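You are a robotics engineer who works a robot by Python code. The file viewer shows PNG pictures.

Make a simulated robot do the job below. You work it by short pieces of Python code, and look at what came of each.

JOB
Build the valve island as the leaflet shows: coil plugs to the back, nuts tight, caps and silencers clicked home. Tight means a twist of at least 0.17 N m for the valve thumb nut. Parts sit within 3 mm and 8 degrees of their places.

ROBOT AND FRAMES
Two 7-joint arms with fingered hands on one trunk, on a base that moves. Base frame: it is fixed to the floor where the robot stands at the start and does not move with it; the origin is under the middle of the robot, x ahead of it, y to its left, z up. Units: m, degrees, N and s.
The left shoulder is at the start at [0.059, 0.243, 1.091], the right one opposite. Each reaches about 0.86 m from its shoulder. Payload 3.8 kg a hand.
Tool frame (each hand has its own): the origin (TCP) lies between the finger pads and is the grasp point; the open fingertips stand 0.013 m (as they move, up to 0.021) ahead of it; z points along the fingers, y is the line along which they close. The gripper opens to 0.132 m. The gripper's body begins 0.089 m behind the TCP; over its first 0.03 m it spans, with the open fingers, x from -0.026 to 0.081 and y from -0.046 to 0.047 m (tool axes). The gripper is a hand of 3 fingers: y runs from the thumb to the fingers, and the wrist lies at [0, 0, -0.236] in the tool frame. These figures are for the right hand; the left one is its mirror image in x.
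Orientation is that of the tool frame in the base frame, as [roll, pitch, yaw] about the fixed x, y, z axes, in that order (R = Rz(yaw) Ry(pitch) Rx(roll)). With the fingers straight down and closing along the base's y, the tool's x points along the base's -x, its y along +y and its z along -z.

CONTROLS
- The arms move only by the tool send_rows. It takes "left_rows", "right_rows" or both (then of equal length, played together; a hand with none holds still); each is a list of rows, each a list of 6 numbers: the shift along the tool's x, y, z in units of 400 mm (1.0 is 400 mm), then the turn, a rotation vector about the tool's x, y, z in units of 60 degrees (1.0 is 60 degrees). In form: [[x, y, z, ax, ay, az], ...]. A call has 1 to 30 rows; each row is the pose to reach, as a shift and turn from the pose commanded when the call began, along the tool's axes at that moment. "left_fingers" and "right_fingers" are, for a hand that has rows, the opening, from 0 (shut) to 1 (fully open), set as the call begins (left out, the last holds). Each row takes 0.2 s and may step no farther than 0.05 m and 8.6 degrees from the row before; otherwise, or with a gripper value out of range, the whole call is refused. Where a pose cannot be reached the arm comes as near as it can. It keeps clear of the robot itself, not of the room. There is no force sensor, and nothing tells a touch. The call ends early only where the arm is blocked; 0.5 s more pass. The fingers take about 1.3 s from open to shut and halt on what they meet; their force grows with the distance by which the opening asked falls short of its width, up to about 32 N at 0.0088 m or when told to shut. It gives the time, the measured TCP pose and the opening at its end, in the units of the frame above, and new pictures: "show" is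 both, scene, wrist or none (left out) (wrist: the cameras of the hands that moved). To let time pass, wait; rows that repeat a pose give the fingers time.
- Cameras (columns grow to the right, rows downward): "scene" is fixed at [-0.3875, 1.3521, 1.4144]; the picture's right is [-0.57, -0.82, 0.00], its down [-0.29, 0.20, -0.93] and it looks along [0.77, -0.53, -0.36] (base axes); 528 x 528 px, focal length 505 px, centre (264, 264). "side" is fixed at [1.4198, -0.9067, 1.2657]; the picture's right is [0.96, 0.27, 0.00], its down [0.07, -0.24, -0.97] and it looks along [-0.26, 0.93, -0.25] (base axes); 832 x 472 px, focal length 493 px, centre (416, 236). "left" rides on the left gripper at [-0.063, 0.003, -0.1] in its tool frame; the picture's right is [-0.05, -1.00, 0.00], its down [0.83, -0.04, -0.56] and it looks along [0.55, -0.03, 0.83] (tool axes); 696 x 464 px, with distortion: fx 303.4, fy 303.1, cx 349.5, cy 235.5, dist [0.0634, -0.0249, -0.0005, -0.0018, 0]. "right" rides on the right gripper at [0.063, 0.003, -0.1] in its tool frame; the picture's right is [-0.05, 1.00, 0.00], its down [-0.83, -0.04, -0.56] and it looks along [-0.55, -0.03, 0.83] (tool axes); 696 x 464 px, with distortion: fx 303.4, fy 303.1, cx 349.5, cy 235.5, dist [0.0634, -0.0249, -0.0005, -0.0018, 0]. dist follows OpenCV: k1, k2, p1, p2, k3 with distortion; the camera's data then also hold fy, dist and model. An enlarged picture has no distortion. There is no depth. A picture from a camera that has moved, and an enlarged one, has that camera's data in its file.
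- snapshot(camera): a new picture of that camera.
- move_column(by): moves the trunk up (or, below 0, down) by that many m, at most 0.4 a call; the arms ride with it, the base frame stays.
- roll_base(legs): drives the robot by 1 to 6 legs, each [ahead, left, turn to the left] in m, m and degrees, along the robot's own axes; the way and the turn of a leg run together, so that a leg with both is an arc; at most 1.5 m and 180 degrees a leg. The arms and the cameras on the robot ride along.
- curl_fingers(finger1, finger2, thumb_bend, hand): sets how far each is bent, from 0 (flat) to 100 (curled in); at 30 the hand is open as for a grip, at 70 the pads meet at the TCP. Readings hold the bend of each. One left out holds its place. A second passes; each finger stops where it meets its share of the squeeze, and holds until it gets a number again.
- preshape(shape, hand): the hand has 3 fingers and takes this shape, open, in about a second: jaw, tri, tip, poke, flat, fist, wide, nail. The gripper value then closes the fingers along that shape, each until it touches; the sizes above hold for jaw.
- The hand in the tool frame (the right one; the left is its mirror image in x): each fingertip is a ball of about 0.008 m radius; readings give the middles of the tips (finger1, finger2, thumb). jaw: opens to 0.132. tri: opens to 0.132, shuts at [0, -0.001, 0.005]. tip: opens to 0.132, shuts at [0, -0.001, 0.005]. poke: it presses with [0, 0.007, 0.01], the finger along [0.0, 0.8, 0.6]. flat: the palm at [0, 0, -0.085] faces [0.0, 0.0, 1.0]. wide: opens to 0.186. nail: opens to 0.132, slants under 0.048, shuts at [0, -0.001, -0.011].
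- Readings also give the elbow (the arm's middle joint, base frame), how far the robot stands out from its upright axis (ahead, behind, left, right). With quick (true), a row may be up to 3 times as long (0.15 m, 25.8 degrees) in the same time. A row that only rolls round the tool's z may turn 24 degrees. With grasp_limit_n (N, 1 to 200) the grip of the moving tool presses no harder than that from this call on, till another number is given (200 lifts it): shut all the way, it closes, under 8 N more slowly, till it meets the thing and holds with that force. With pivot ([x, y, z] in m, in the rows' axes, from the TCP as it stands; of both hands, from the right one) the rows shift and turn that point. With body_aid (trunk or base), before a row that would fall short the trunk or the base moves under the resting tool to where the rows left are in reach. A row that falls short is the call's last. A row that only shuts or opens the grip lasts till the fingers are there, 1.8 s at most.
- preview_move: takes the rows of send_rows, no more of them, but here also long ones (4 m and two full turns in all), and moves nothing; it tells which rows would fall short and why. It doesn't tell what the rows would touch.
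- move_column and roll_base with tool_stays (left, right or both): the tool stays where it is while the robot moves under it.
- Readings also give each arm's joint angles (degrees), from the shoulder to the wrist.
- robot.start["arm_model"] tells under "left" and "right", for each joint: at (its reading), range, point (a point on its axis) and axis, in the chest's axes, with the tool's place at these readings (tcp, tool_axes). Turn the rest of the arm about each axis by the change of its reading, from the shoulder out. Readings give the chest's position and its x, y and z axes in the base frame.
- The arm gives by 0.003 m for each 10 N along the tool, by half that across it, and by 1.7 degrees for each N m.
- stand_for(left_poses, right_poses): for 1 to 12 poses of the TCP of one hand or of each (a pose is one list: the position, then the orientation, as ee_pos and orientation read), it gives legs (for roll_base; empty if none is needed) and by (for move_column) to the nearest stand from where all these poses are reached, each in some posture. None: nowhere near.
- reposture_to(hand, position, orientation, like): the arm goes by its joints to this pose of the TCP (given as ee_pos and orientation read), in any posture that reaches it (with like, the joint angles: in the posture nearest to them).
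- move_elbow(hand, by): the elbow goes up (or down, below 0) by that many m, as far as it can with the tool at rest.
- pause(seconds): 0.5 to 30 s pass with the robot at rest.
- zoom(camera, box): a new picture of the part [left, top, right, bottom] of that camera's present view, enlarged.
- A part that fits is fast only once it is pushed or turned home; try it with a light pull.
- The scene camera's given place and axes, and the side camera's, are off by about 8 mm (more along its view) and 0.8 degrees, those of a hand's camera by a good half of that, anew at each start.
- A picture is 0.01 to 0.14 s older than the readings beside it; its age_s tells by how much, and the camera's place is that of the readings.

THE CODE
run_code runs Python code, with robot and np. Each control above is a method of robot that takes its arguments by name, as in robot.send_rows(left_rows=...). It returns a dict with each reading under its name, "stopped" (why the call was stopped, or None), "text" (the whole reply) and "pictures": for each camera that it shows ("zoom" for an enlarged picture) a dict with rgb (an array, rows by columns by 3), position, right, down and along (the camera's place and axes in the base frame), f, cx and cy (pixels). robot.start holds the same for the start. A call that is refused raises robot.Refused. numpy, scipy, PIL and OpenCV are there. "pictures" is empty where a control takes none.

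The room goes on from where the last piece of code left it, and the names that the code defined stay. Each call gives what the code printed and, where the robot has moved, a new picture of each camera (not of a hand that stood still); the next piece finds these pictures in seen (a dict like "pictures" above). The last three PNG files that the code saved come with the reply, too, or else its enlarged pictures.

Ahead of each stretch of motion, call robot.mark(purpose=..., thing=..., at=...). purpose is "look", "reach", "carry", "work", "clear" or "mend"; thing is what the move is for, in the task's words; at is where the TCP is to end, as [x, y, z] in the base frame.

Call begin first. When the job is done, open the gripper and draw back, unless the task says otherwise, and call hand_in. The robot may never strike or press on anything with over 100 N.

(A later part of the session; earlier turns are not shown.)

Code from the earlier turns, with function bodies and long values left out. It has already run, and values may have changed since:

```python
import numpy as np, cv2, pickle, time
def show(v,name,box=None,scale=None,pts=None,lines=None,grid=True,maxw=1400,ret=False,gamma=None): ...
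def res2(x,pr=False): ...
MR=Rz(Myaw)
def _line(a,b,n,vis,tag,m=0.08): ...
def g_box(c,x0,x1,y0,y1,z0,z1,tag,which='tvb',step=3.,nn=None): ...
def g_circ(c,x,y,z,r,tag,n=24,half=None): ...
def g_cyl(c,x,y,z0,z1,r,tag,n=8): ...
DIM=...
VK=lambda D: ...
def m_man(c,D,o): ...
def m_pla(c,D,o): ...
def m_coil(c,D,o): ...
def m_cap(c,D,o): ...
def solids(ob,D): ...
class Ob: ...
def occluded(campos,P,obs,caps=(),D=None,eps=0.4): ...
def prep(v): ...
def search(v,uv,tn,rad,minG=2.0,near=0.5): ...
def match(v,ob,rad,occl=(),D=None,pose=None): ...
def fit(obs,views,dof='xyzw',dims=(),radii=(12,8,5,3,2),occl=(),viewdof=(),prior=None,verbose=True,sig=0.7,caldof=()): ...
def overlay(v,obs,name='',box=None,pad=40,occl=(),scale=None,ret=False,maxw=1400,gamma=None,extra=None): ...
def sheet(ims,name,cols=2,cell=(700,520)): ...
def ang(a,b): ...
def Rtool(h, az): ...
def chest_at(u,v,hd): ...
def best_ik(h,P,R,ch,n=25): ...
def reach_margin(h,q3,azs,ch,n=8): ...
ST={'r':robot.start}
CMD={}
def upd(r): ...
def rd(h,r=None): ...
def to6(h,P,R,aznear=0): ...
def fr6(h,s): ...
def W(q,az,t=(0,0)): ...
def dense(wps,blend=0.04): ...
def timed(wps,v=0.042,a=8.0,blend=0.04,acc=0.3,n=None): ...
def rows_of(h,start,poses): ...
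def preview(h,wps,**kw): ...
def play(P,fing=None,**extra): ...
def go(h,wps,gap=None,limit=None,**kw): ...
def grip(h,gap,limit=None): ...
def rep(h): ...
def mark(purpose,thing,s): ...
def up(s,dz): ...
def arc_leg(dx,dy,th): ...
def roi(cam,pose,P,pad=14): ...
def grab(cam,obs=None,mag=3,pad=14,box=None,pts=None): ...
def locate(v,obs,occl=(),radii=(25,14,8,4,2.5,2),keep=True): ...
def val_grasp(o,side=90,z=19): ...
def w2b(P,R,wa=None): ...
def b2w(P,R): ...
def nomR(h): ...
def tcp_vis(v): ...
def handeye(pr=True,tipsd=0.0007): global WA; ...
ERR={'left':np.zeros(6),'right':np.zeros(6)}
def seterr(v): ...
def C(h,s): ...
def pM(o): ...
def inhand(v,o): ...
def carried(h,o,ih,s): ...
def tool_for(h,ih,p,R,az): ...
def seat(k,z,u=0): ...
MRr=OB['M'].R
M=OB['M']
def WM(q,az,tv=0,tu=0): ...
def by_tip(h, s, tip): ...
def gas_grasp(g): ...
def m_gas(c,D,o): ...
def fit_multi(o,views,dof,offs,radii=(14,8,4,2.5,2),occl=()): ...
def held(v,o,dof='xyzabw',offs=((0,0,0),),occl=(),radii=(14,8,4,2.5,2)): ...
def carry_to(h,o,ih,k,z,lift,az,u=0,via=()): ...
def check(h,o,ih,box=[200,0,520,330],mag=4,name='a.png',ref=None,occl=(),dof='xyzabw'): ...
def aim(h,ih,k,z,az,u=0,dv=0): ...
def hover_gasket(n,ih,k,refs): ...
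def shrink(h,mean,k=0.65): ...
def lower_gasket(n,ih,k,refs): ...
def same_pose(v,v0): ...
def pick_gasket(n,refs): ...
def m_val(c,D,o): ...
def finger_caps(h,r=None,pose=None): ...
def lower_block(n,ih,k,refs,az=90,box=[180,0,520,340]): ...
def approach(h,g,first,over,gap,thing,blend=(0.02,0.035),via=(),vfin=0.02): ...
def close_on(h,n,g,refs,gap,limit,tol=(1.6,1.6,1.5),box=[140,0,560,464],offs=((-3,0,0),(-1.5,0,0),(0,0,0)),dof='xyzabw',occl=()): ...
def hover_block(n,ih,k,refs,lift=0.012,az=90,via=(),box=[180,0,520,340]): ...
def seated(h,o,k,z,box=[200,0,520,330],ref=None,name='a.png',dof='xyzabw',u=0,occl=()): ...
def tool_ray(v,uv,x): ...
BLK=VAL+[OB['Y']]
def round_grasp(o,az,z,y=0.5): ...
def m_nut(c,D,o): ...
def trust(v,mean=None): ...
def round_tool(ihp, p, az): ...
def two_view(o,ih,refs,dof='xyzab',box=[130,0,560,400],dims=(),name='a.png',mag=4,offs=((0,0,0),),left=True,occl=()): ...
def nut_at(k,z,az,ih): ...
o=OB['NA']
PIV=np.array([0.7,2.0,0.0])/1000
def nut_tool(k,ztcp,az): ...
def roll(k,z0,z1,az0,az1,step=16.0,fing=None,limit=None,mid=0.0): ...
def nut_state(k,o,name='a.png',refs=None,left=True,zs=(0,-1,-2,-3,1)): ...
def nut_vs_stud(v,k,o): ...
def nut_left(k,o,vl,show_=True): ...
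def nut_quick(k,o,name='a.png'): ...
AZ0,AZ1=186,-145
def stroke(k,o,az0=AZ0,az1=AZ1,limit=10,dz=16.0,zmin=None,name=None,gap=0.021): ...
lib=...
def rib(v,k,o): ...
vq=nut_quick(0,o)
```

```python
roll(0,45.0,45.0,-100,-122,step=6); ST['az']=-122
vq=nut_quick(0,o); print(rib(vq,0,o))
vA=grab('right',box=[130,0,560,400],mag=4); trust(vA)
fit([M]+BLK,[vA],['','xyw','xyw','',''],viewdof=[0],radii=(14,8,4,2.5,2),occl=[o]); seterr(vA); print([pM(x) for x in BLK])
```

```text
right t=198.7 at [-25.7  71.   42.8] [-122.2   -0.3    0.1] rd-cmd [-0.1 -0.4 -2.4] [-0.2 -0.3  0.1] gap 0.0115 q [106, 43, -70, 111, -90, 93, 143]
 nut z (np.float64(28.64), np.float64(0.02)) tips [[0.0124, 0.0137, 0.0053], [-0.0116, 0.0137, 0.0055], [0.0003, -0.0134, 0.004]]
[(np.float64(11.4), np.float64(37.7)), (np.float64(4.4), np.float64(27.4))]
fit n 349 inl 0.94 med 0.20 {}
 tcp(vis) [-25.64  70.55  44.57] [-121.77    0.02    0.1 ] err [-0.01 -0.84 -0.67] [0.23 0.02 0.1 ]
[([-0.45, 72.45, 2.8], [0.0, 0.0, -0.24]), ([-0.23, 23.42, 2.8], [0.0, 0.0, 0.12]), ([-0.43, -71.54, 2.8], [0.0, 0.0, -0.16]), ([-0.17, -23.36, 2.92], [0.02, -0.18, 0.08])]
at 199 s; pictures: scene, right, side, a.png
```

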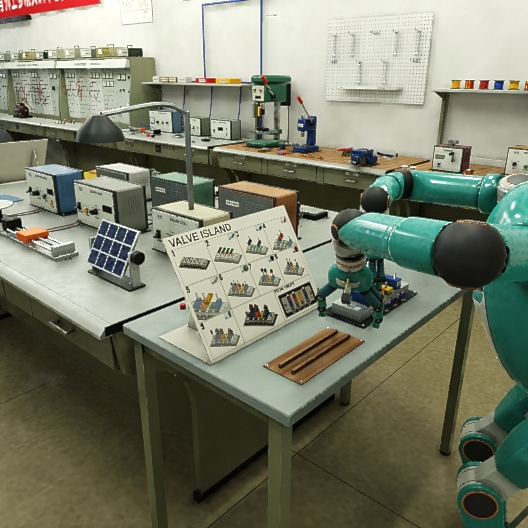

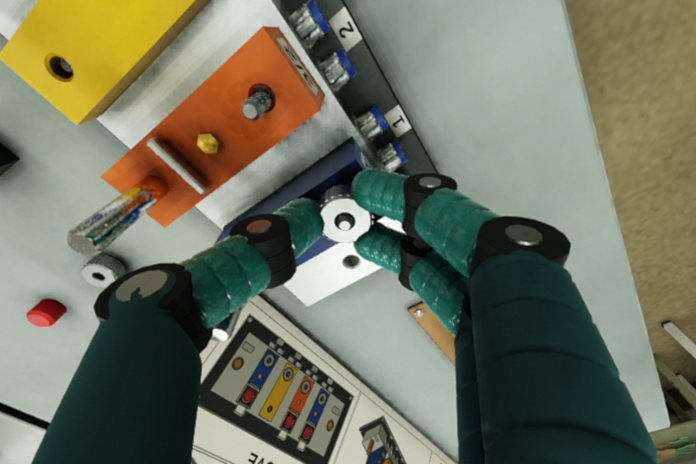

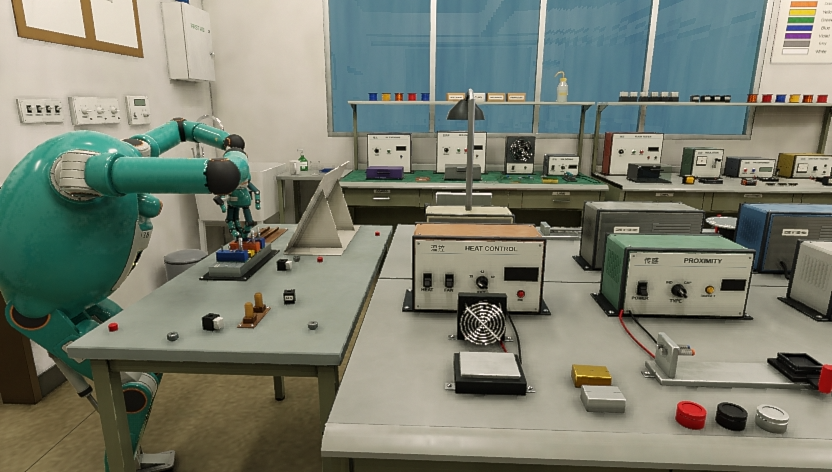

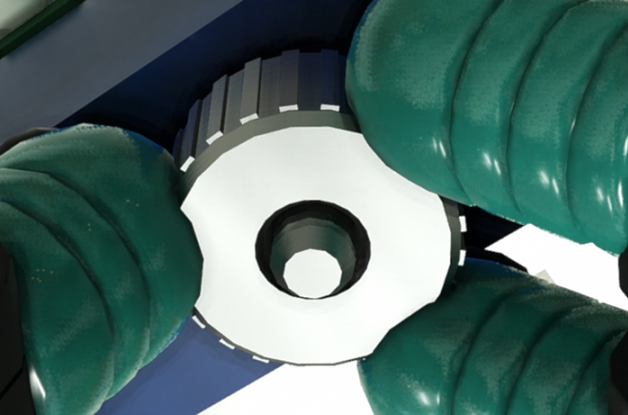

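```python
def rib(v,k,o):
    c=o.copy(); c.o=dict(skip=('ns','nb')); fit([c],[v],'xy',radii=(10,6,3,2),verbose=False)
    p=v.pose()[0]; d=p-c.p; a0=np.arctan2(d[1],d[0]); g=cv2.cvtColor(v.img,cv2.COLOR_RGB2GRAY).astype(np.float32); out=[]
    for lo,hi in((-5,40),(150,195)):
        th=a0+np.radians(np.linspace(lo,hi,181)[:-1]); s=0
        for r_ in(10.6,10.75):
            uv=v.proj(c.p+np.stack([r_*np.cos(th),r_*np.sin(th),0*th+13.1],1)/1000).astype(np.float32); s=s+cv2.remap(g,uv[None,:,0],uv[None,:,1],cv2.INTER_LINEAR)[0]
        s=s-np.polyval(np.polyfit(th,s,1),th); z=np.sum(s*np.exp(24j*th)); ph=np.degrees(np.angle(z))/24
        out.append('world %.1f hand %.1f amp %.0f'%(ph%15,(ph-np.degrees(a0))%15,abs(z)/len(th)))
    return out
print(rib(vq,0,o))
def springback(o,gap=0.021):
    vA=grab('right',box=[130,0,560,400],mag=4); trust(vA); fit([M]+BLK,[vA],'',viewdof=[0],radii=(14,8,4,2.5,2,2),occl=[o],verbose=False)
    grip('right',gap)
    vB=grab('right',box=[130,0,560,400],mag=4); same_pose(vB,vA); vA.caps=vA.caps+vB.caps; vB.caps=vA.caps
    for x in(vA,vB): fit([M]+BLK,[x],'',viewdof=[0],radii=(6,4,2.5,2,2),occl=[o],verbose=False)
    d=to6('right',*tcp_vis(vB),ST['az'])-to6('right',*tcp_vis(vA),ST['az'])
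    print(' spring-back mm',np.round(d[:3]@MR*1000,2),'deg',np.round(d[3:],3),'-> twist %.2f Nm'%(-d[3]/1.7)); return vB
roll(0,45.0,45.0,-122,-145,step=6); ST['az']=-145
vq=nut_quick(0,o); print(rib(vq,0,o))
vB=springback(o)
vq=nut_quick(0,o,'b.png'); print(rib(vq,0,o))
```

```text
['world 12.5 hand 7.0 amp 9', 'world 4.7 hand 14.2 amp 30']
right t=200.1 at [-25.7  68.6  43.8] [-144.9   -0.1   -0.1] rd-cmd [ 0.7 -2.8 -2.2] [ 0.1 -0.1 -0.1] gap 0.0115 q [105, 43, -69, 111, -90, 93, 166]
 nut z (np.float64(28.62), np.float64(0.12)) tips [[0.0116, 0.0139, 0.0053], [-0.0116, 0.0137, 0.0055], [0.0003, -0.0134, 0.004]]
['world 8.4 hand 10.3 amp 85', 'world 9.6 hand 11.5 amp 62']
right t=201.0 at [-27.1  72.2  45.4] [-144.9    0.    -0.1] rd-cmd [-0.8  0.7 -0.6] [ 0.1  0.  -0.1] gap 0.0206 q [106, 42, -69, 111, -90, 93, 166]
 spring-back mm [-0.58  0.1   1.07] deg [-0.005  0.221  0.059] -> twist 0.00 Nm
 nut z (np.float64(28.66), np.float64(-0.0)) tips [[0.0119, 0.017, 0.0047], [-0.0119, 0.0166, 0.005], [0.0008, -0.0191, 0.0042]]
['world 8.9 hand 12.2 amp 81', 'world 9.0 hand 12.3 amp 60']
at 201 s; pictures: scene, right, side, a.png, b.png
```

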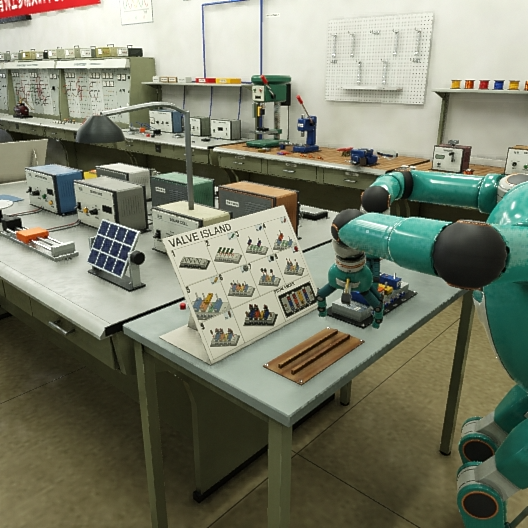

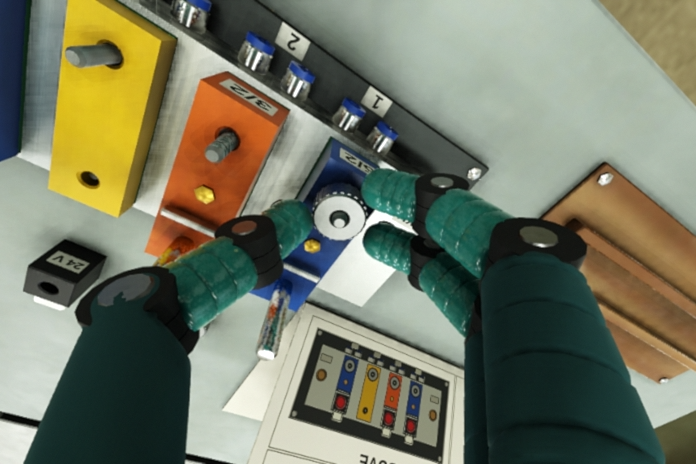

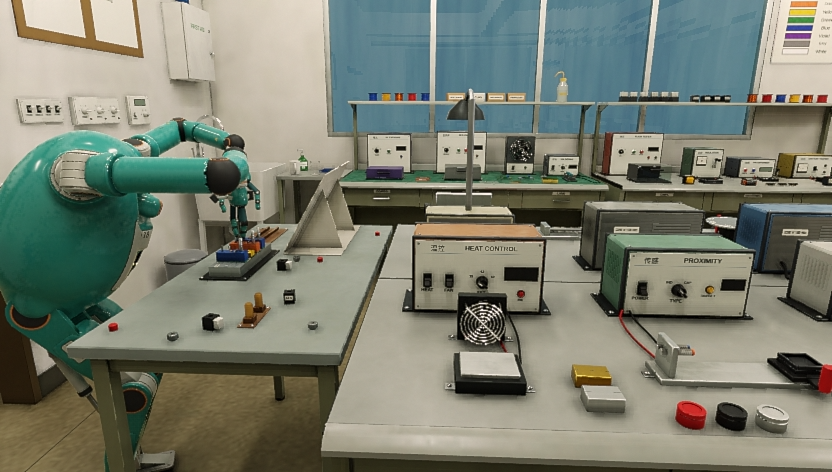

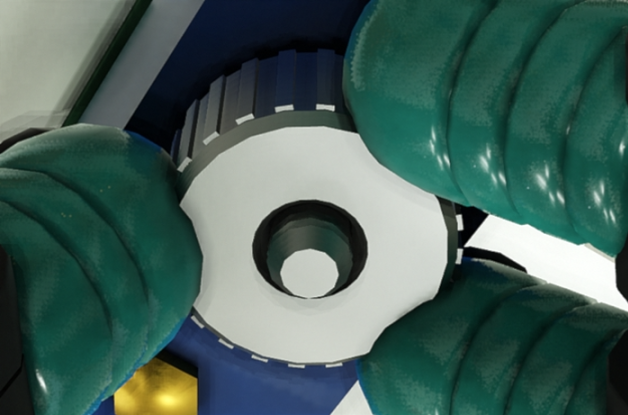

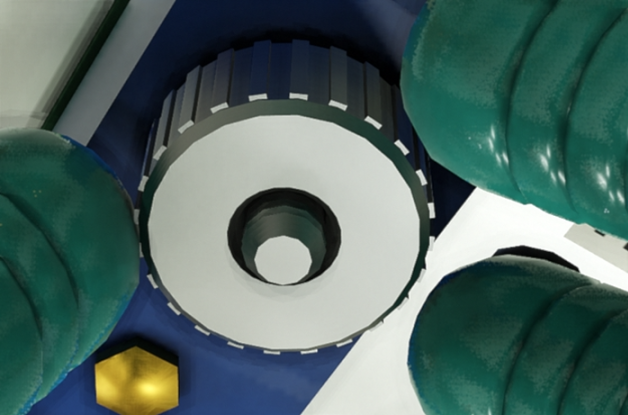

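```python
vl2=grab('left',[M,o],mag=6,pad=10); vl2.caps=finger_caps('left')+finger_caps('right'); locate(vl2,[M]+BLK,occl=[o],radii=(10,5,3,2),keep=False)
b,c2=nut_left(0,o,vl2); print(b)
ring=lambda z,r_:vl2.proj(np.array([seat(0,z,-28)+r_/1000*np.array([np.cos(t),np.sin(t),0]) for t in np.linspace(0,6.3,40)]))
vd=grab('side',[o],mag=6)
c0=vl2.proj(o.w([0,0,5])); c1=vd.proj(o.w([0,0,5]))
sheet([show(vl2,'',box=[c0[0]-90,c0[1]-80,c0[0]+90,c0[1]+80],ret=True,maxw=700,grid=False,gamma=0.6)[::-1,::-1],show(vd,'',box=[c1[0]-60,c1[1]-50,c1[0]+60,c1[1]+50],ret=True,maxw=700,grid=False,gamma=0.7)],'a.png',cell=(700,640))
```

```text
fit n 558 inl 0.95 med 0.21 {}
 view shift (M, mm) [-0.35  0.47  0.61] rot [0.01 0.06 0.09] sd [0.11 0.07 0.14]
(28.64, 7, 1.0)
at 201 s; pictures: a.png
```

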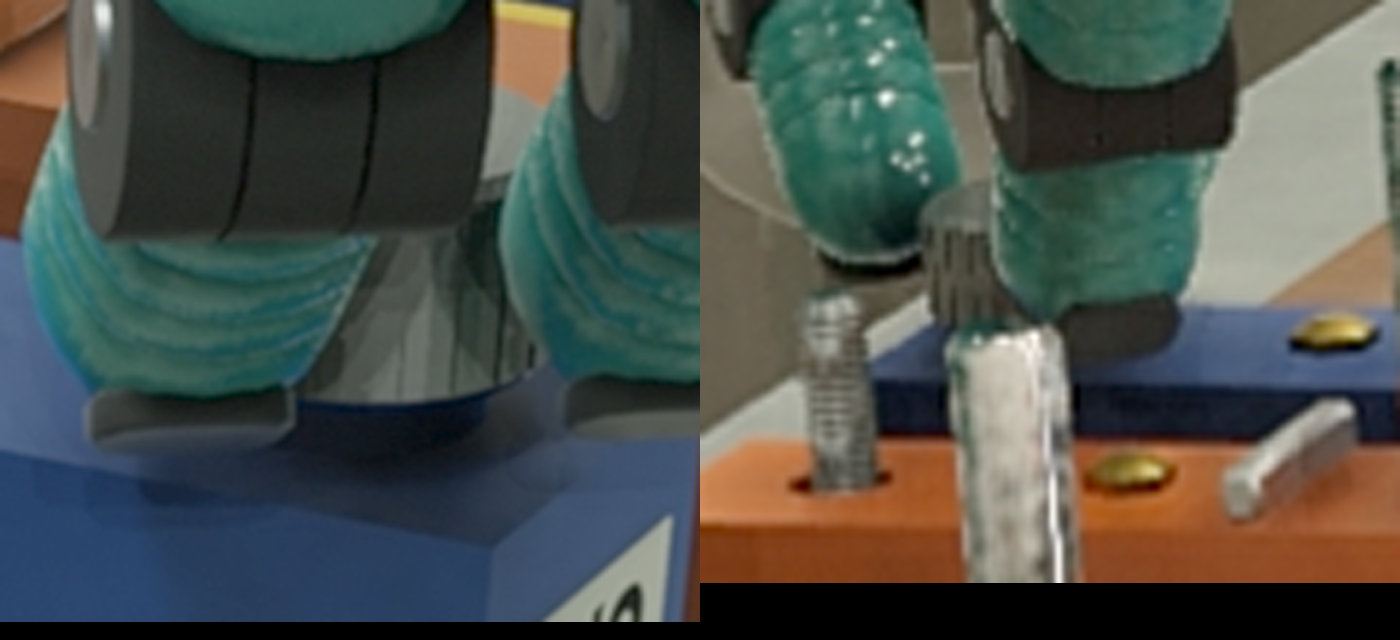

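```python
import inspect
import glob
src={}
for i in range(0,13):
    s=open(f'/workdir/runs/start0/lib{i}.py').read(); src[i]=s
    print(i,len(s))
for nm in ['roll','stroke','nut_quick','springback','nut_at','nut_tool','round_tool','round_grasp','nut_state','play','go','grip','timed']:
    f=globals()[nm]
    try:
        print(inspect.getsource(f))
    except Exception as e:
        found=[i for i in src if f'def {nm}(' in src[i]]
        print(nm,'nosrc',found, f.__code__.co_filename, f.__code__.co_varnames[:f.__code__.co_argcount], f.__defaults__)
```

```text
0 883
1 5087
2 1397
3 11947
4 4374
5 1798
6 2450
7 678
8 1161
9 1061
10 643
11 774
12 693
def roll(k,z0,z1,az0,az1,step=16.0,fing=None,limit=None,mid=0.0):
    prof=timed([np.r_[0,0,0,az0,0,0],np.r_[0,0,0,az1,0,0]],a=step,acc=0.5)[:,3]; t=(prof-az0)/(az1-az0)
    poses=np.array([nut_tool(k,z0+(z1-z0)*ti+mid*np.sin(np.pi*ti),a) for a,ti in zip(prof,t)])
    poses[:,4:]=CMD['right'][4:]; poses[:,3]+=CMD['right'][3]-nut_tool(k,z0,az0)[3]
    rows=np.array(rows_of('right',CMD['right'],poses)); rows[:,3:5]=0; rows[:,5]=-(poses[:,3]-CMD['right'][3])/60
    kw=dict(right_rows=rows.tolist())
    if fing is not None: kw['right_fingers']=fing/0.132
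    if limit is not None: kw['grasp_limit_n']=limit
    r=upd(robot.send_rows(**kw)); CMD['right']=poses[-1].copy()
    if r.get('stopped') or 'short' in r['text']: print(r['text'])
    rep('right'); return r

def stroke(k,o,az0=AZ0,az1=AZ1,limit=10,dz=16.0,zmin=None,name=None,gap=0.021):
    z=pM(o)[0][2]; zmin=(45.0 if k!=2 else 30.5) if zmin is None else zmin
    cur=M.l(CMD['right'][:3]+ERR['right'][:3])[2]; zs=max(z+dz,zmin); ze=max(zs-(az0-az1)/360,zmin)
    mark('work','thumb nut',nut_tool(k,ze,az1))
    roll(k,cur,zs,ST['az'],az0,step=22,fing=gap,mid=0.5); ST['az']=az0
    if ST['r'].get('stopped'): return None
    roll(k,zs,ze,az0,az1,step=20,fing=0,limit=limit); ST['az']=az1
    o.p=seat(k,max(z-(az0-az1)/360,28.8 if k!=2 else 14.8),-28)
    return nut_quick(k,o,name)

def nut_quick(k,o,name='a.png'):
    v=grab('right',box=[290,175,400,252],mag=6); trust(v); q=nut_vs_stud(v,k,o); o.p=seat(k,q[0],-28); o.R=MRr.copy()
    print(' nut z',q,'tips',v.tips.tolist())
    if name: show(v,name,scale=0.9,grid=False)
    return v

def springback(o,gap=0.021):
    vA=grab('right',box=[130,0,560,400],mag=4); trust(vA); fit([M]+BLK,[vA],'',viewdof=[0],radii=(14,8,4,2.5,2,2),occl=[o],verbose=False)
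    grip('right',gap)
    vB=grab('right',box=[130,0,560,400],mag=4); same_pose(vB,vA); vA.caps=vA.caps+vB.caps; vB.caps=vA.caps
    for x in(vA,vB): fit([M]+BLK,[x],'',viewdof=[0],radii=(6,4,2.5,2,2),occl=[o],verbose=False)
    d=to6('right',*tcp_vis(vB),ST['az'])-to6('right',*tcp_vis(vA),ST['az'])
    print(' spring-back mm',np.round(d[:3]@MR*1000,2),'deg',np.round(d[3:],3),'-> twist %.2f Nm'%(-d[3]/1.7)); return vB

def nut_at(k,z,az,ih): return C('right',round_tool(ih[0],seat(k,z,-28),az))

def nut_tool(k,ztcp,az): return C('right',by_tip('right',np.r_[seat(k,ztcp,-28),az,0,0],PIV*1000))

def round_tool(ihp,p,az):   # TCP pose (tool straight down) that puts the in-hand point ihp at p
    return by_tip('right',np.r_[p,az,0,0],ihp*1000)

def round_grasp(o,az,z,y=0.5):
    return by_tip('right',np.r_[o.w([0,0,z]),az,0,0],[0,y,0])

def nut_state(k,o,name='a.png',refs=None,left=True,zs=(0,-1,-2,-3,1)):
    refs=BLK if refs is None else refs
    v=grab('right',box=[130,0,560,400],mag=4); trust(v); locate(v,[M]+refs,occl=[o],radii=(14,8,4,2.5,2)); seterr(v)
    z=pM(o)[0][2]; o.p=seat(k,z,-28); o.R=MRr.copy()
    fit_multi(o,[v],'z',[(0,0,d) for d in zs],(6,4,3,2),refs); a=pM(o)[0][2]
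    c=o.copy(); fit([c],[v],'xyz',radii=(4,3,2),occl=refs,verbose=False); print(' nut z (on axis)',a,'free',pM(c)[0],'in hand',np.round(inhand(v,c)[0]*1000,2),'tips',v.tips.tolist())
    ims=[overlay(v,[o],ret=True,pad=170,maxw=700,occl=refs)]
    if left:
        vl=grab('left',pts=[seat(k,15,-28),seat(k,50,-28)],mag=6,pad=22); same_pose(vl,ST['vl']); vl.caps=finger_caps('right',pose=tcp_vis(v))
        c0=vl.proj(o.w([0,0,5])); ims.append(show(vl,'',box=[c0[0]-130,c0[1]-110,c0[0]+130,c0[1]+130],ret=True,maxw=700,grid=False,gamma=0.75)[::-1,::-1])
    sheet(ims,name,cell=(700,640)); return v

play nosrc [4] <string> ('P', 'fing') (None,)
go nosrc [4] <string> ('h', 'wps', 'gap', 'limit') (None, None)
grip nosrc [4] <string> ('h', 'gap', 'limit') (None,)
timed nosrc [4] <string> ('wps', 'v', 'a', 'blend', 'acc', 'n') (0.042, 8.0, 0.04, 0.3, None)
at 201 s; pictures: none, as the robot has not moved
```

```python
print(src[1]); print(PIV, AZ0, AZ1, pM(o)); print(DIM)
v=nut_quick(0,o,'a.png')
```

```text
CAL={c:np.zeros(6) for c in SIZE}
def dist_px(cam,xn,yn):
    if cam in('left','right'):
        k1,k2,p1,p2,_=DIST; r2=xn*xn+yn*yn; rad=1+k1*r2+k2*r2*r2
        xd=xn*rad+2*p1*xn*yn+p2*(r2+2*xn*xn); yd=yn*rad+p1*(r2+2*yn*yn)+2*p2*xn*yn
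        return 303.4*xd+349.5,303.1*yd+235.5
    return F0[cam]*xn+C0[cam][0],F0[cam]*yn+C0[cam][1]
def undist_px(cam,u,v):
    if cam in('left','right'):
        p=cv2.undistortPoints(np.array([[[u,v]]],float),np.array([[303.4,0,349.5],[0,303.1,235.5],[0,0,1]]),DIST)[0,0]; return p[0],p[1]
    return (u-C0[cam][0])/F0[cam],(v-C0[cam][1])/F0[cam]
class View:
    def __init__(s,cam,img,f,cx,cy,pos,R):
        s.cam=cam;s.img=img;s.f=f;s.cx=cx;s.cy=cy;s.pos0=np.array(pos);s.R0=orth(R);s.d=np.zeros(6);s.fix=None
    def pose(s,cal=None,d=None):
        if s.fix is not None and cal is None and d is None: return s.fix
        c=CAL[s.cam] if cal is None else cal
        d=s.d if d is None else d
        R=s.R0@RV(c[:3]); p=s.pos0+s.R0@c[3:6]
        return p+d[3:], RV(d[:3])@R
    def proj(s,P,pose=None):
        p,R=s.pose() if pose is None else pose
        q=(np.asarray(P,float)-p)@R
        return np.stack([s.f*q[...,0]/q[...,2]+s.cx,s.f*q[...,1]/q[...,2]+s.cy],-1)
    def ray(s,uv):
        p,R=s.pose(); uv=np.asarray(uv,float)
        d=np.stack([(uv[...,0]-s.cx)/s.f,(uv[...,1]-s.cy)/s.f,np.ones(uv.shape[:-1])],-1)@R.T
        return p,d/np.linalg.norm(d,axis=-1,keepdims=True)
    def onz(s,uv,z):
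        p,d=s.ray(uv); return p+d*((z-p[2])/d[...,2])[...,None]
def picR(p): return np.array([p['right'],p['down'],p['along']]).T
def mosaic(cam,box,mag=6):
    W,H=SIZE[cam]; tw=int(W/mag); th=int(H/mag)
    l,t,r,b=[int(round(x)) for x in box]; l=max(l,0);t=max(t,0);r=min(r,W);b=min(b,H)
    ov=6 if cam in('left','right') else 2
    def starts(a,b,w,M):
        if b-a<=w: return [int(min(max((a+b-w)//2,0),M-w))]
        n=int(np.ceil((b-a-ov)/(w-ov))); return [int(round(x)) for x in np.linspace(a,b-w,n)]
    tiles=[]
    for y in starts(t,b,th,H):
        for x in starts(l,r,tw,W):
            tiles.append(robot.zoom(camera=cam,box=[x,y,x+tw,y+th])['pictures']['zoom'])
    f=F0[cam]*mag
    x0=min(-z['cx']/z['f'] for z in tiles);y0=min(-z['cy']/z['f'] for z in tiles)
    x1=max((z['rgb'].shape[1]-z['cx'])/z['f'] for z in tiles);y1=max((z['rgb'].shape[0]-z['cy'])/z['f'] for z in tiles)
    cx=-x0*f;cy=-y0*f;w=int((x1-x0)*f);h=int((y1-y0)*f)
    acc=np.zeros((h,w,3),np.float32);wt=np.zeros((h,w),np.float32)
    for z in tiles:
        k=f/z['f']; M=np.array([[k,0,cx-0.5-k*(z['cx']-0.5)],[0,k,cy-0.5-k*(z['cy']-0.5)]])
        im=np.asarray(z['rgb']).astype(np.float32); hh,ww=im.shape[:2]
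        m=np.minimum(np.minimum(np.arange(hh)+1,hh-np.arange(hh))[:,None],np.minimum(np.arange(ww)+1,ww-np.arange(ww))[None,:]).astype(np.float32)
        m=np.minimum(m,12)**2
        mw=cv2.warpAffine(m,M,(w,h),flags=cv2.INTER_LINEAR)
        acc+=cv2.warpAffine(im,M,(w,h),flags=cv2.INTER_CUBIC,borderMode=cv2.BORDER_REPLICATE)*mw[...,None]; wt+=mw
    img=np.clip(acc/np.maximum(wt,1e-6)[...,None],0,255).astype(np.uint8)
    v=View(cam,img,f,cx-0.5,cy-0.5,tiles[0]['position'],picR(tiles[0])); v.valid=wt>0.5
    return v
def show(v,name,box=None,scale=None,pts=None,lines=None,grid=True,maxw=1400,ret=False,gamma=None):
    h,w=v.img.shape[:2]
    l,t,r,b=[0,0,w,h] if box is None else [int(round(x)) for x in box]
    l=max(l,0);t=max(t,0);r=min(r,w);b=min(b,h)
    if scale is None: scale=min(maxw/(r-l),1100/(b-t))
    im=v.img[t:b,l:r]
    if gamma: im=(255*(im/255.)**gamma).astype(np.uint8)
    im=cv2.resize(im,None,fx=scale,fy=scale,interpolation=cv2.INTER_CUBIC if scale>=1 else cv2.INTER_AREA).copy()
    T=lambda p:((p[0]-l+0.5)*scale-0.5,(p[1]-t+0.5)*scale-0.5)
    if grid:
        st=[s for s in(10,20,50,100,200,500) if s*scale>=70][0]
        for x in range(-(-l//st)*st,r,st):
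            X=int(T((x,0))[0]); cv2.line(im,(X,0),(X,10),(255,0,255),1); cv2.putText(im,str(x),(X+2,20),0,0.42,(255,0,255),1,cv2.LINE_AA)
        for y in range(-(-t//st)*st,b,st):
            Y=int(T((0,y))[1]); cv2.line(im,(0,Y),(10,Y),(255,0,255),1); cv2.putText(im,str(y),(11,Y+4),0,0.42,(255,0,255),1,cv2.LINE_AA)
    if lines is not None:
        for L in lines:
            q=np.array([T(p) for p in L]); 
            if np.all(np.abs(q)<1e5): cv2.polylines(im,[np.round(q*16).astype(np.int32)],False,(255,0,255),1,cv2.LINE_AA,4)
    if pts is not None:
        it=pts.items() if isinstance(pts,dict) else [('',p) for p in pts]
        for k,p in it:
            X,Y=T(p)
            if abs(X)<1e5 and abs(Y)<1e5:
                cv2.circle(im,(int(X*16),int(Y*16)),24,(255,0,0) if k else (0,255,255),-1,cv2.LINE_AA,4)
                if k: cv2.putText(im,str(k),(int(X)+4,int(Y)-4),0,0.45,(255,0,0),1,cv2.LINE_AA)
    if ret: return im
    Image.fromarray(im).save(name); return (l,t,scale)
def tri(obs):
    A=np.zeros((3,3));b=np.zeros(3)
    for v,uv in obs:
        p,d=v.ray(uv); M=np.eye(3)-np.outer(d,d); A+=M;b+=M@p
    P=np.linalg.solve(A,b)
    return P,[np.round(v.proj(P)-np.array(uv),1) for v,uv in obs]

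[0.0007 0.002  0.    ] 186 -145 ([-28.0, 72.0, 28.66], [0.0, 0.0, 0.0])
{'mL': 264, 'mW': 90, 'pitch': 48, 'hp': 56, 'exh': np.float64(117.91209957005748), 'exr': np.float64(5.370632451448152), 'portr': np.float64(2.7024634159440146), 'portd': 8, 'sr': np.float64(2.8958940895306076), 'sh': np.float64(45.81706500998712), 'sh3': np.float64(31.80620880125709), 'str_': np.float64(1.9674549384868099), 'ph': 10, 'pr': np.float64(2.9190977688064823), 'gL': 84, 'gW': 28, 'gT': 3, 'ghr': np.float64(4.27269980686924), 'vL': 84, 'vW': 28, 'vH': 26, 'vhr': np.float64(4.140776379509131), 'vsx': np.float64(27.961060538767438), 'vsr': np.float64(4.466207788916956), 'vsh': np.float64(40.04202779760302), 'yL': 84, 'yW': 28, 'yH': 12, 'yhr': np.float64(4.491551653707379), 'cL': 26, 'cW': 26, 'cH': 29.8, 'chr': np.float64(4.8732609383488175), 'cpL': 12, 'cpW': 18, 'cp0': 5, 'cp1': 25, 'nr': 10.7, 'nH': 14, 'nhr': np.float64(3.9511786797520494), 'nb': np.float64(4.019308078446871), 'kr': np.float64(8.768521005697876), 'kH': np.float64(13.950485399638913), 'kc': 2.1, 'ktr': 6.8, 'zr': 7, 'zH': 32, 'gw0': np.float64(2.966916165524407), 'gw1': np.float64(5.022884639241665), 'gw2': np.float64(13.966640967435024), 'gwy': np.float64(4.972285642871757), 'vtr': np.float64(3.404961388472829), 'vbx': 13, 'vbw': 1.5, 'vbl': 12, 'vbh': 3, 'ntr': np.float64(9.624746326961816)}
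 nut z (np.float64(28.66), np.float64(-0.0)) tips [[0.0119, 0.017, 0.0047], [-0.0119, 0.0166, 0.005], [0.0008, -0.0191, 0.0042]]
at 201 s; pictures: a.png
```

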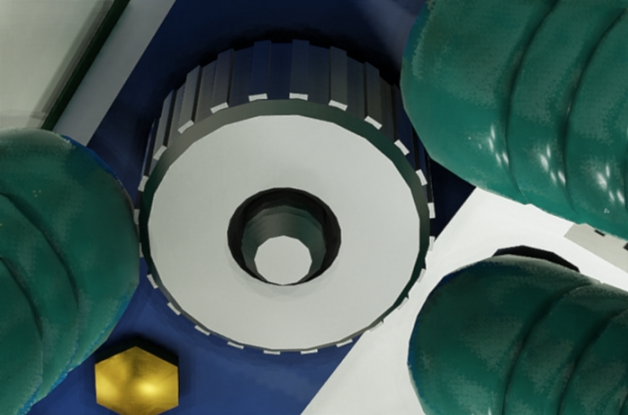

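```python
def twist_look(k,o,name=None):
    v=grab('right',box=[130,0,560,400],mag=4); trust(v)
    fit([M]+BLK,[v],'',viewdof=[0],radii=(14,8,4,2.5,2,2),occl=[o],verbose=False)
    s=to6('right',*tcp_vis(v),CMD['right'][3]); e=s-CMD['right']
    w=grab('right',box=[290,175,400,252],mag=6); same_pose(w,v); q=nut_vs_stud(w,k,o); o.p=seat(k,q[0],-28); o.R=MRr.copy()
    rb=rib(w,k,o); rdaz=to6('right',*rd('right'),CMD['right'][3])[3]-CMD['right'][3]
    print(' az',ST['az'],'err',np.round(e[:3]@MR*1000,2),np.round(e[3:],2),'rd az',round(rdaz,2),'nut z',q[0],'ribs',[(float(a),float(b)) for a,b in rb],'tips',w.tips.tolist())
    if name: show(w,name,scale=0.9,grid=False)
    return e,rb
mark('work','thumb nut',nut_tool(0,45,-145))
roll(0,45,45.2,-145,186,step=22,fing=0.021,mid=0.5); ST['az']=186
twist_look(0,o)
roll(0,45.2,45,186,126,step=20,fing=0,limit=20); ST['az']=126
twist_look(0,o,'a.png')
```

```text
right t=205.0 at [-26.8  71.6  45. ] [185.8   0.2  -0. ] rd-cmd [ 0.3  0.8 -1.2] [-0.2  0.2 -0. ] gap 0.0215 q [106, 43, -69, 112, -90, 93, -164]
Traceback (most recent call last):
  File "code90", line 12, in <module>
    twist_look(0,o)
    ~~~~~~~~~~^^^^^
  File "code90", line 7, in twist_look
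    print(' az',ST['az'],'err',np.round(e[:3]@MR*1000,2),np.round(e[3:],2),'rd az',round(rdaz,2),'nut z',q[0],'ribs',[(float(a),float(b)) for a,b in rb],'tips',w.tips.tolist())
                                                                                                                                              ^^^
ValueError: too many values to unpack (expected 2)
at 205 s; pictures: scene, right, side, 871_zoom.png, 872_zoom.png, 874_zoom.png
```

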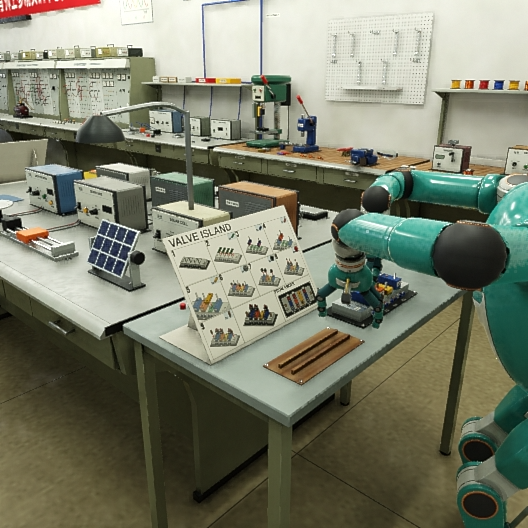

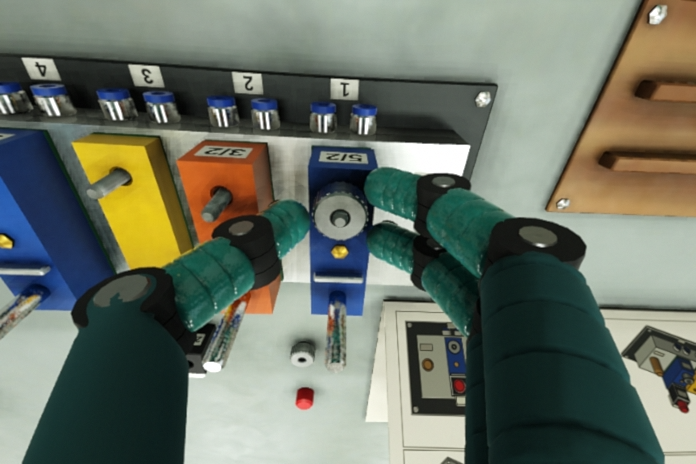

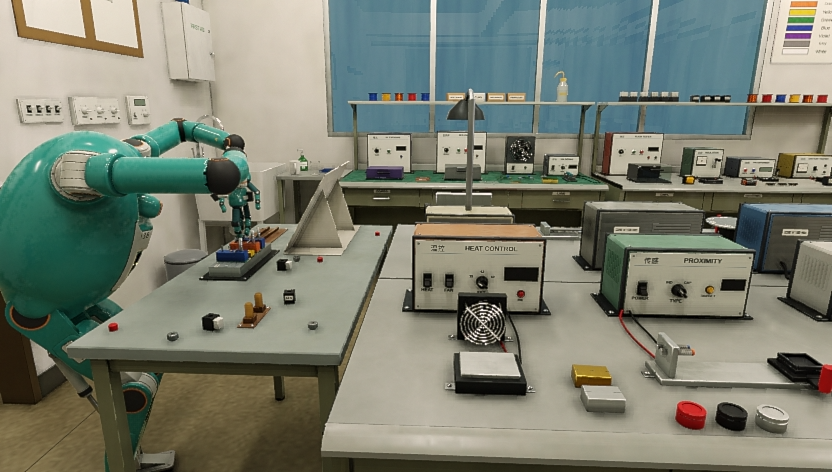

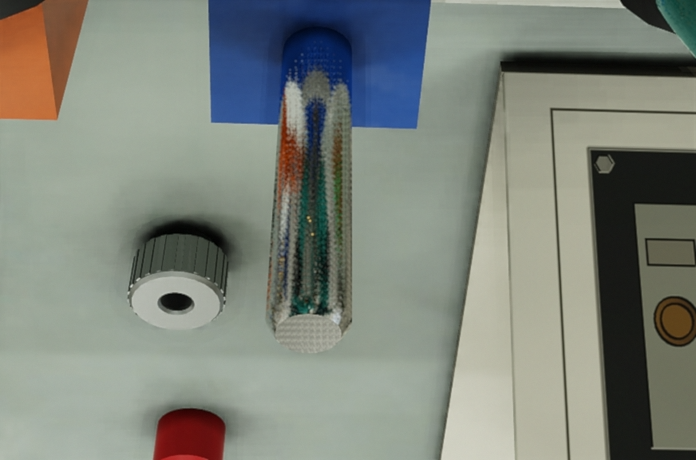

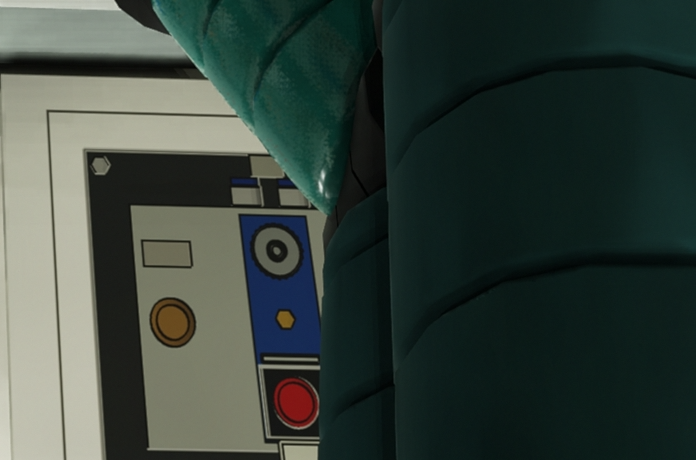

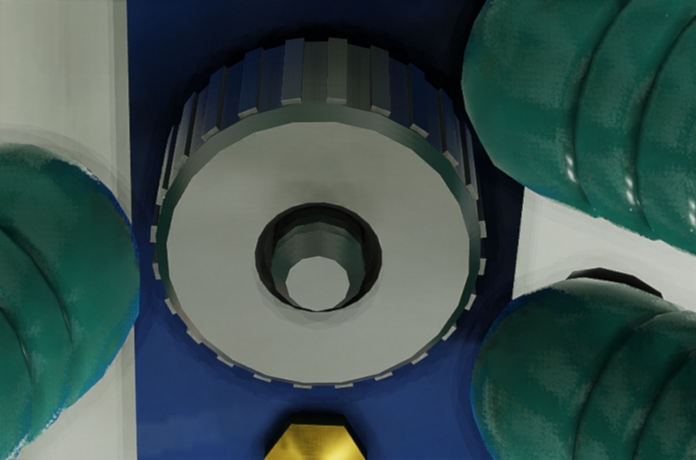

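```python
w=grab('right',box=[290,175,400,252],mag=6); trust(w); print(rib(w,0,o))
def twist_look(k,o,name=None):
    v=grab('right',box=[130,0,560,400],mag=4); trust(v)
    fit([M]+BLK,[v],'',viewdof=[0],radii=(14,8,4,2.5,2,2),occl=[o],verbose=False)
    s=to6('right',*tcp_vis(v),CMD['right'][3]); e=s-CMD['right']
    w=grab('right',box=[290,175,400,252],mag=6); same_pose(w,v); q=nut_vs_stud(w,k,o); o.p=seat(k,q[0],-28); o.R=MRr.copy()
    rb=rib(w,k,o); rdaz=to6('right',*rd('right'),CMD['right'][3])[3]-CMD['right'][3]
    print(' az',ST['az'],'err',np.round(e[:3]@MR*1000,2),np.round(e[3:],2),'rd az',round(rdaz,2),'nut z',q[0],'ribs',rb,'tips',w.tips.tolist())
    if name: show(w,name,scale=0.9,grid=False)
    return e,rb
twist_look(0,o,'a.png')
```

```text
['world 9.1 hand 10.9 amp 28', 'world 8.6 hand 10.4 amp 31']
 az 186 err [-0.2   0.18  0.15] [-0.17  0.25 -0.07] rd az -0.21 nut z 28.54 ribs ['world 8.8 hand 10.7 amp 28', 'world 8.8 hand 10.7 amp 35'] tips [[0.0121, 0.0189, 0.005], [-0.012, 0.0188, 0.0054], [-0.0005, -0.0207, 0.0043]]
at 205 s; pictures: a.png
```

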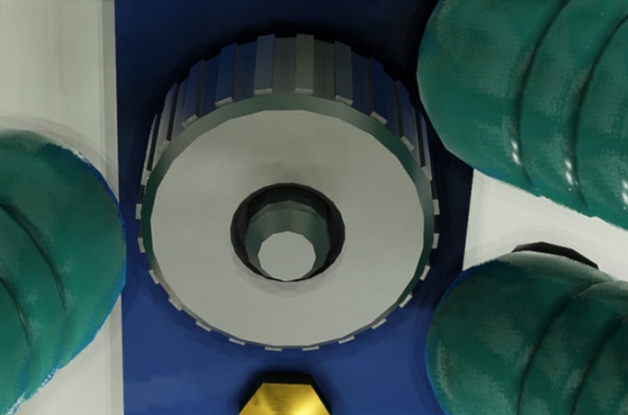

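```python
mark('work','thumb nut',nut_tool(0,45,119))
roll(0,45.2,45,186,119,step=16,fing=0,limit=20); ST['az']=119
twist_look(0,o,'a.png')
```

```text
right t=206.8 at [-29.9  71.7  44.4] [119.2   0.    0.1] rd-cmd [-0.4  0.5 -1.6] [0.2 0.  0.1] gap 0.0128 q [106, 43, -70, 112, -90, 92, -97]
 az 119 err [-0.34  0.12  0.1 ] [0.2  0.02 0.12] rd az 0.19 nut z 28.56 ribs ['world 5.1 hand 13.4 amp 2', 'world 7.2 hand 0.5 amp 23'] tips [[0.0117, 0.0124, 0.005], [-0.0123, 0.013, 0.0051], [-0.0001, -0.0138, 0.0031]]
at 207 s; pictures: scene, right, side, a.png
```

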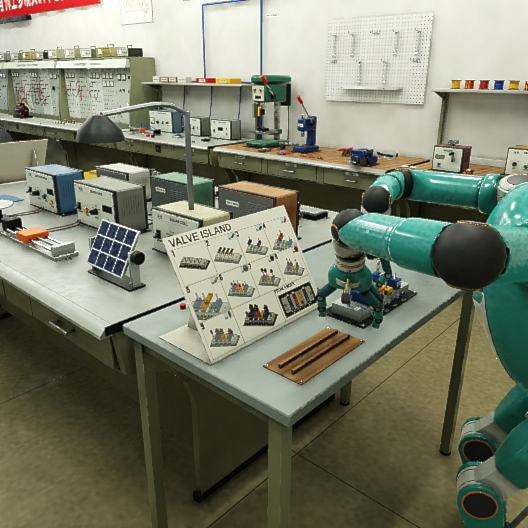

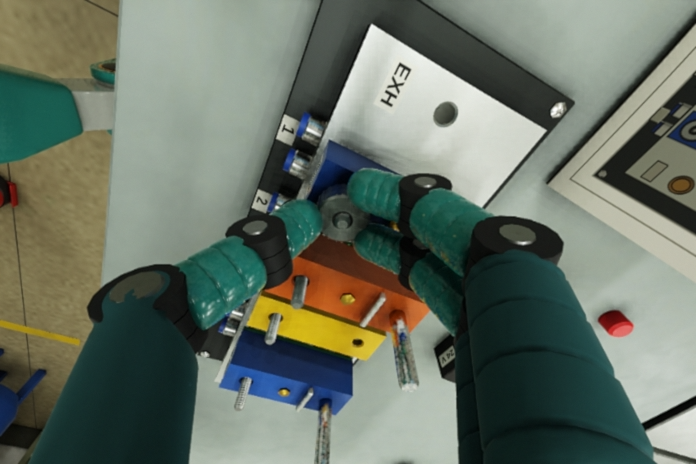

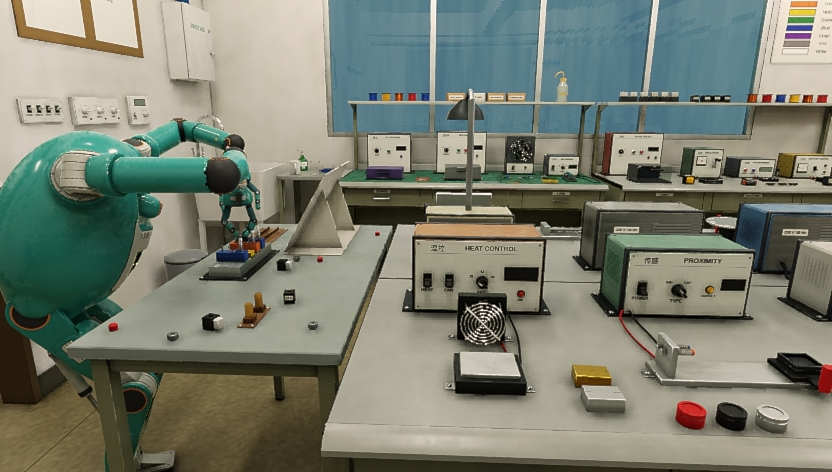

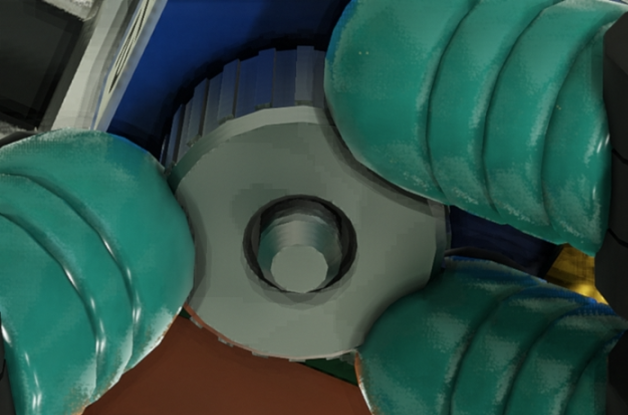

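```python
for az1 in (44,-31,-106):
    mark('work','thumb nut',nut_tool(0,45,az1))
    roll(0,45,45,ST['az'],az1,step=16); ST['az']=az1
    e,rb=twist_look(0,o,'a.png')
    if e[3]>0.45: break
```

```text
right t=208.7 at [-28.1  77.3  45.3] [43.6  0.2 -0. ] rd-cmd [ 1.9  3.7 -0.7] [-0.4  0.2 -0. ] gap 0.011 q [106, 42, -69, 111, -91, 93, -22]
 az 44 err [ 1.38  1.96 -0.59] [-0.43  0.49 -0.32] rd az -0.41 nut z 27.89 ribs ['world 8.8 hand 1.3 amp 2', 'world 6.3 hand 13.7 amp 0'] tips [[0.0122, 0.0064, 0.0021], [-0.0119, 0.0156, 0.0042], [-0.0003, -0.0137, 0.0022]]
right t=210.7 at [-26.8  74.4  49.4] [-31.4   0.3  -0.4] rd-cmd [ 0.9 -0.3  3.4] [-0.4  0.3 -0.4] gap 0.0069 q [106, 42, -69, 111, -90, 94, 53]
no matches
no matches
no matches
 az -31 err [ 1.69 -0.08  5.23] [-0.23  0.38 -0.67] rd az -0.41 nut z 27.89 ribs ['world 14.3 hand 7.1 amp 13', 'world 12.1 hand 5.0 amp 10'] tips [[0.012, -0.0009, 0.0007], [-0.0116, 0.013, 0.0045], [0.0001, -0.0062, 0.0013]]
right t=212.4 at [-22.8  74.4  49.8] [-106.2    0.7   -0.7] rd-cmd [3.2 1.6 3.8] [-0.2  0.7 -0.7] gap 0.0062 q [106, 42, -69, 111, -91, 93, 127]
no matches
no matches
no matches
 az -106 err [1.65 1.76 6.07] [ 0.55  0.43 -0.11] rd az -0.21 nut z 27.89 ribs ['world 3.6 hand 10.6 amp 10', 'world 2.7 hand 9.7 amp 15'] tips [[0.012, -0.0009, 0.0007], [-0.0121, 0.0023, 0.0015], [-0.0002, -0.0054, -0.0004]]
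at 212 s; pictures: scene, right, side, a.png
```

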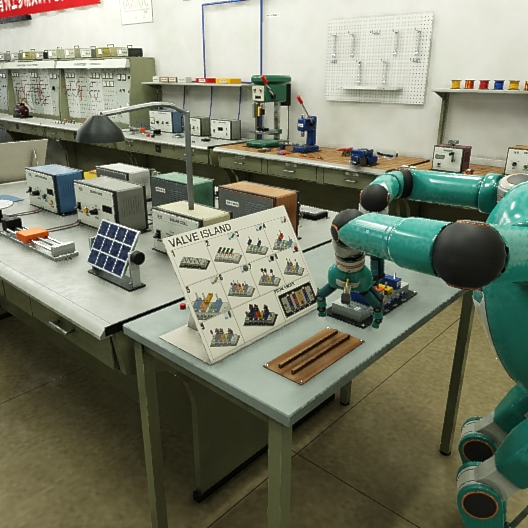

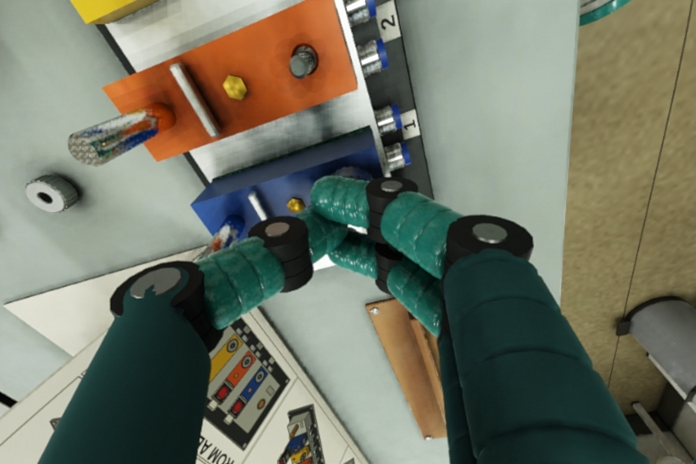

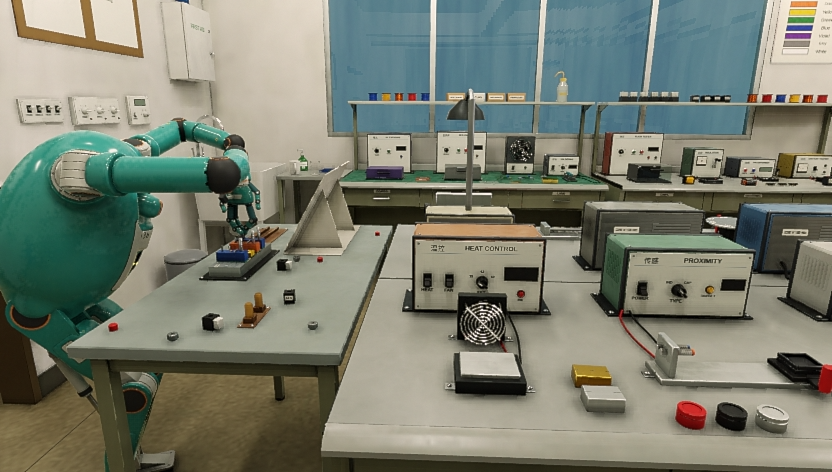

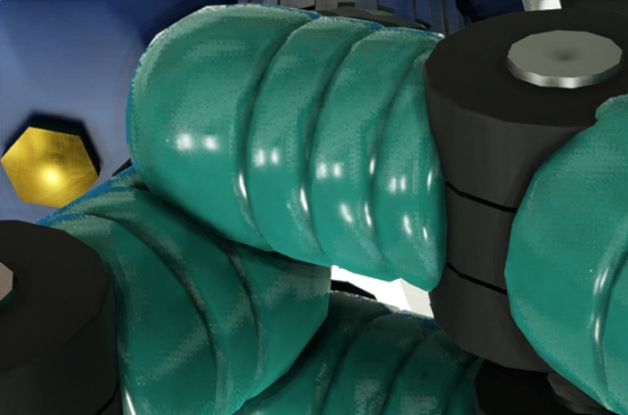

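```python
ERR['right']=np.r_[MR@np.array([-0.3,0.1,0.1])/1000,0.1,0.1,0.0]
s=CMD['right'].copy(); s=up(s,0.007)
mark('mend','thumb nut',s)
go('right',[s],gap=0.023,v=0.01)
v=grab('right',box=[130,0,560,400],mag=4); trust(v); o.p=seat(0,28.55,-28); locate(v,[M]+BLK,occl=[o],radii=(14,8,4,2.5,2),keep=False)
e,rb=twist_look(0,o,'a.png'); print(ST['r']['right_fingertips'])
```

```text
right t=214.3 at [-25.9  73.6  51.1] [-106.     0.2   -0.2] rd-cmd [ 0.1  0.8 -1.9] [-0.   0.2 -0.2] gap 0.0237 q [106, 42, -69, 111, -90, 94, 127]
fit n 361 inl 0.83 med 0.34 {}
 view shift (M, mm) [-0.71 -0.15 -0.6 ] rot [ 0.   -0.07  0.02] sd [0.05 0.04 0.04]
 az -106 err [-0.79  0.67 -0.82] [ 0.08  0.02 -0.35] rd az -0.01 nut z 28.51 ribs ['world 9.7 hand 4.6 amp 96', 'world 1.3 hand 11.1 amp 26'] tips [[0.0126, 0.021, 0.0067], [-0.0124, 0.0193, 0.0047], [-0.0001, -0.0211, 0.0032]]
[[0.0126, 0.021, 0.0067], [-0.0124, 0.0193, 0.0047], [-0.0001, -0.0211, 0.0032]]
at 214 s; pictures: scene, right, side, a.png
```

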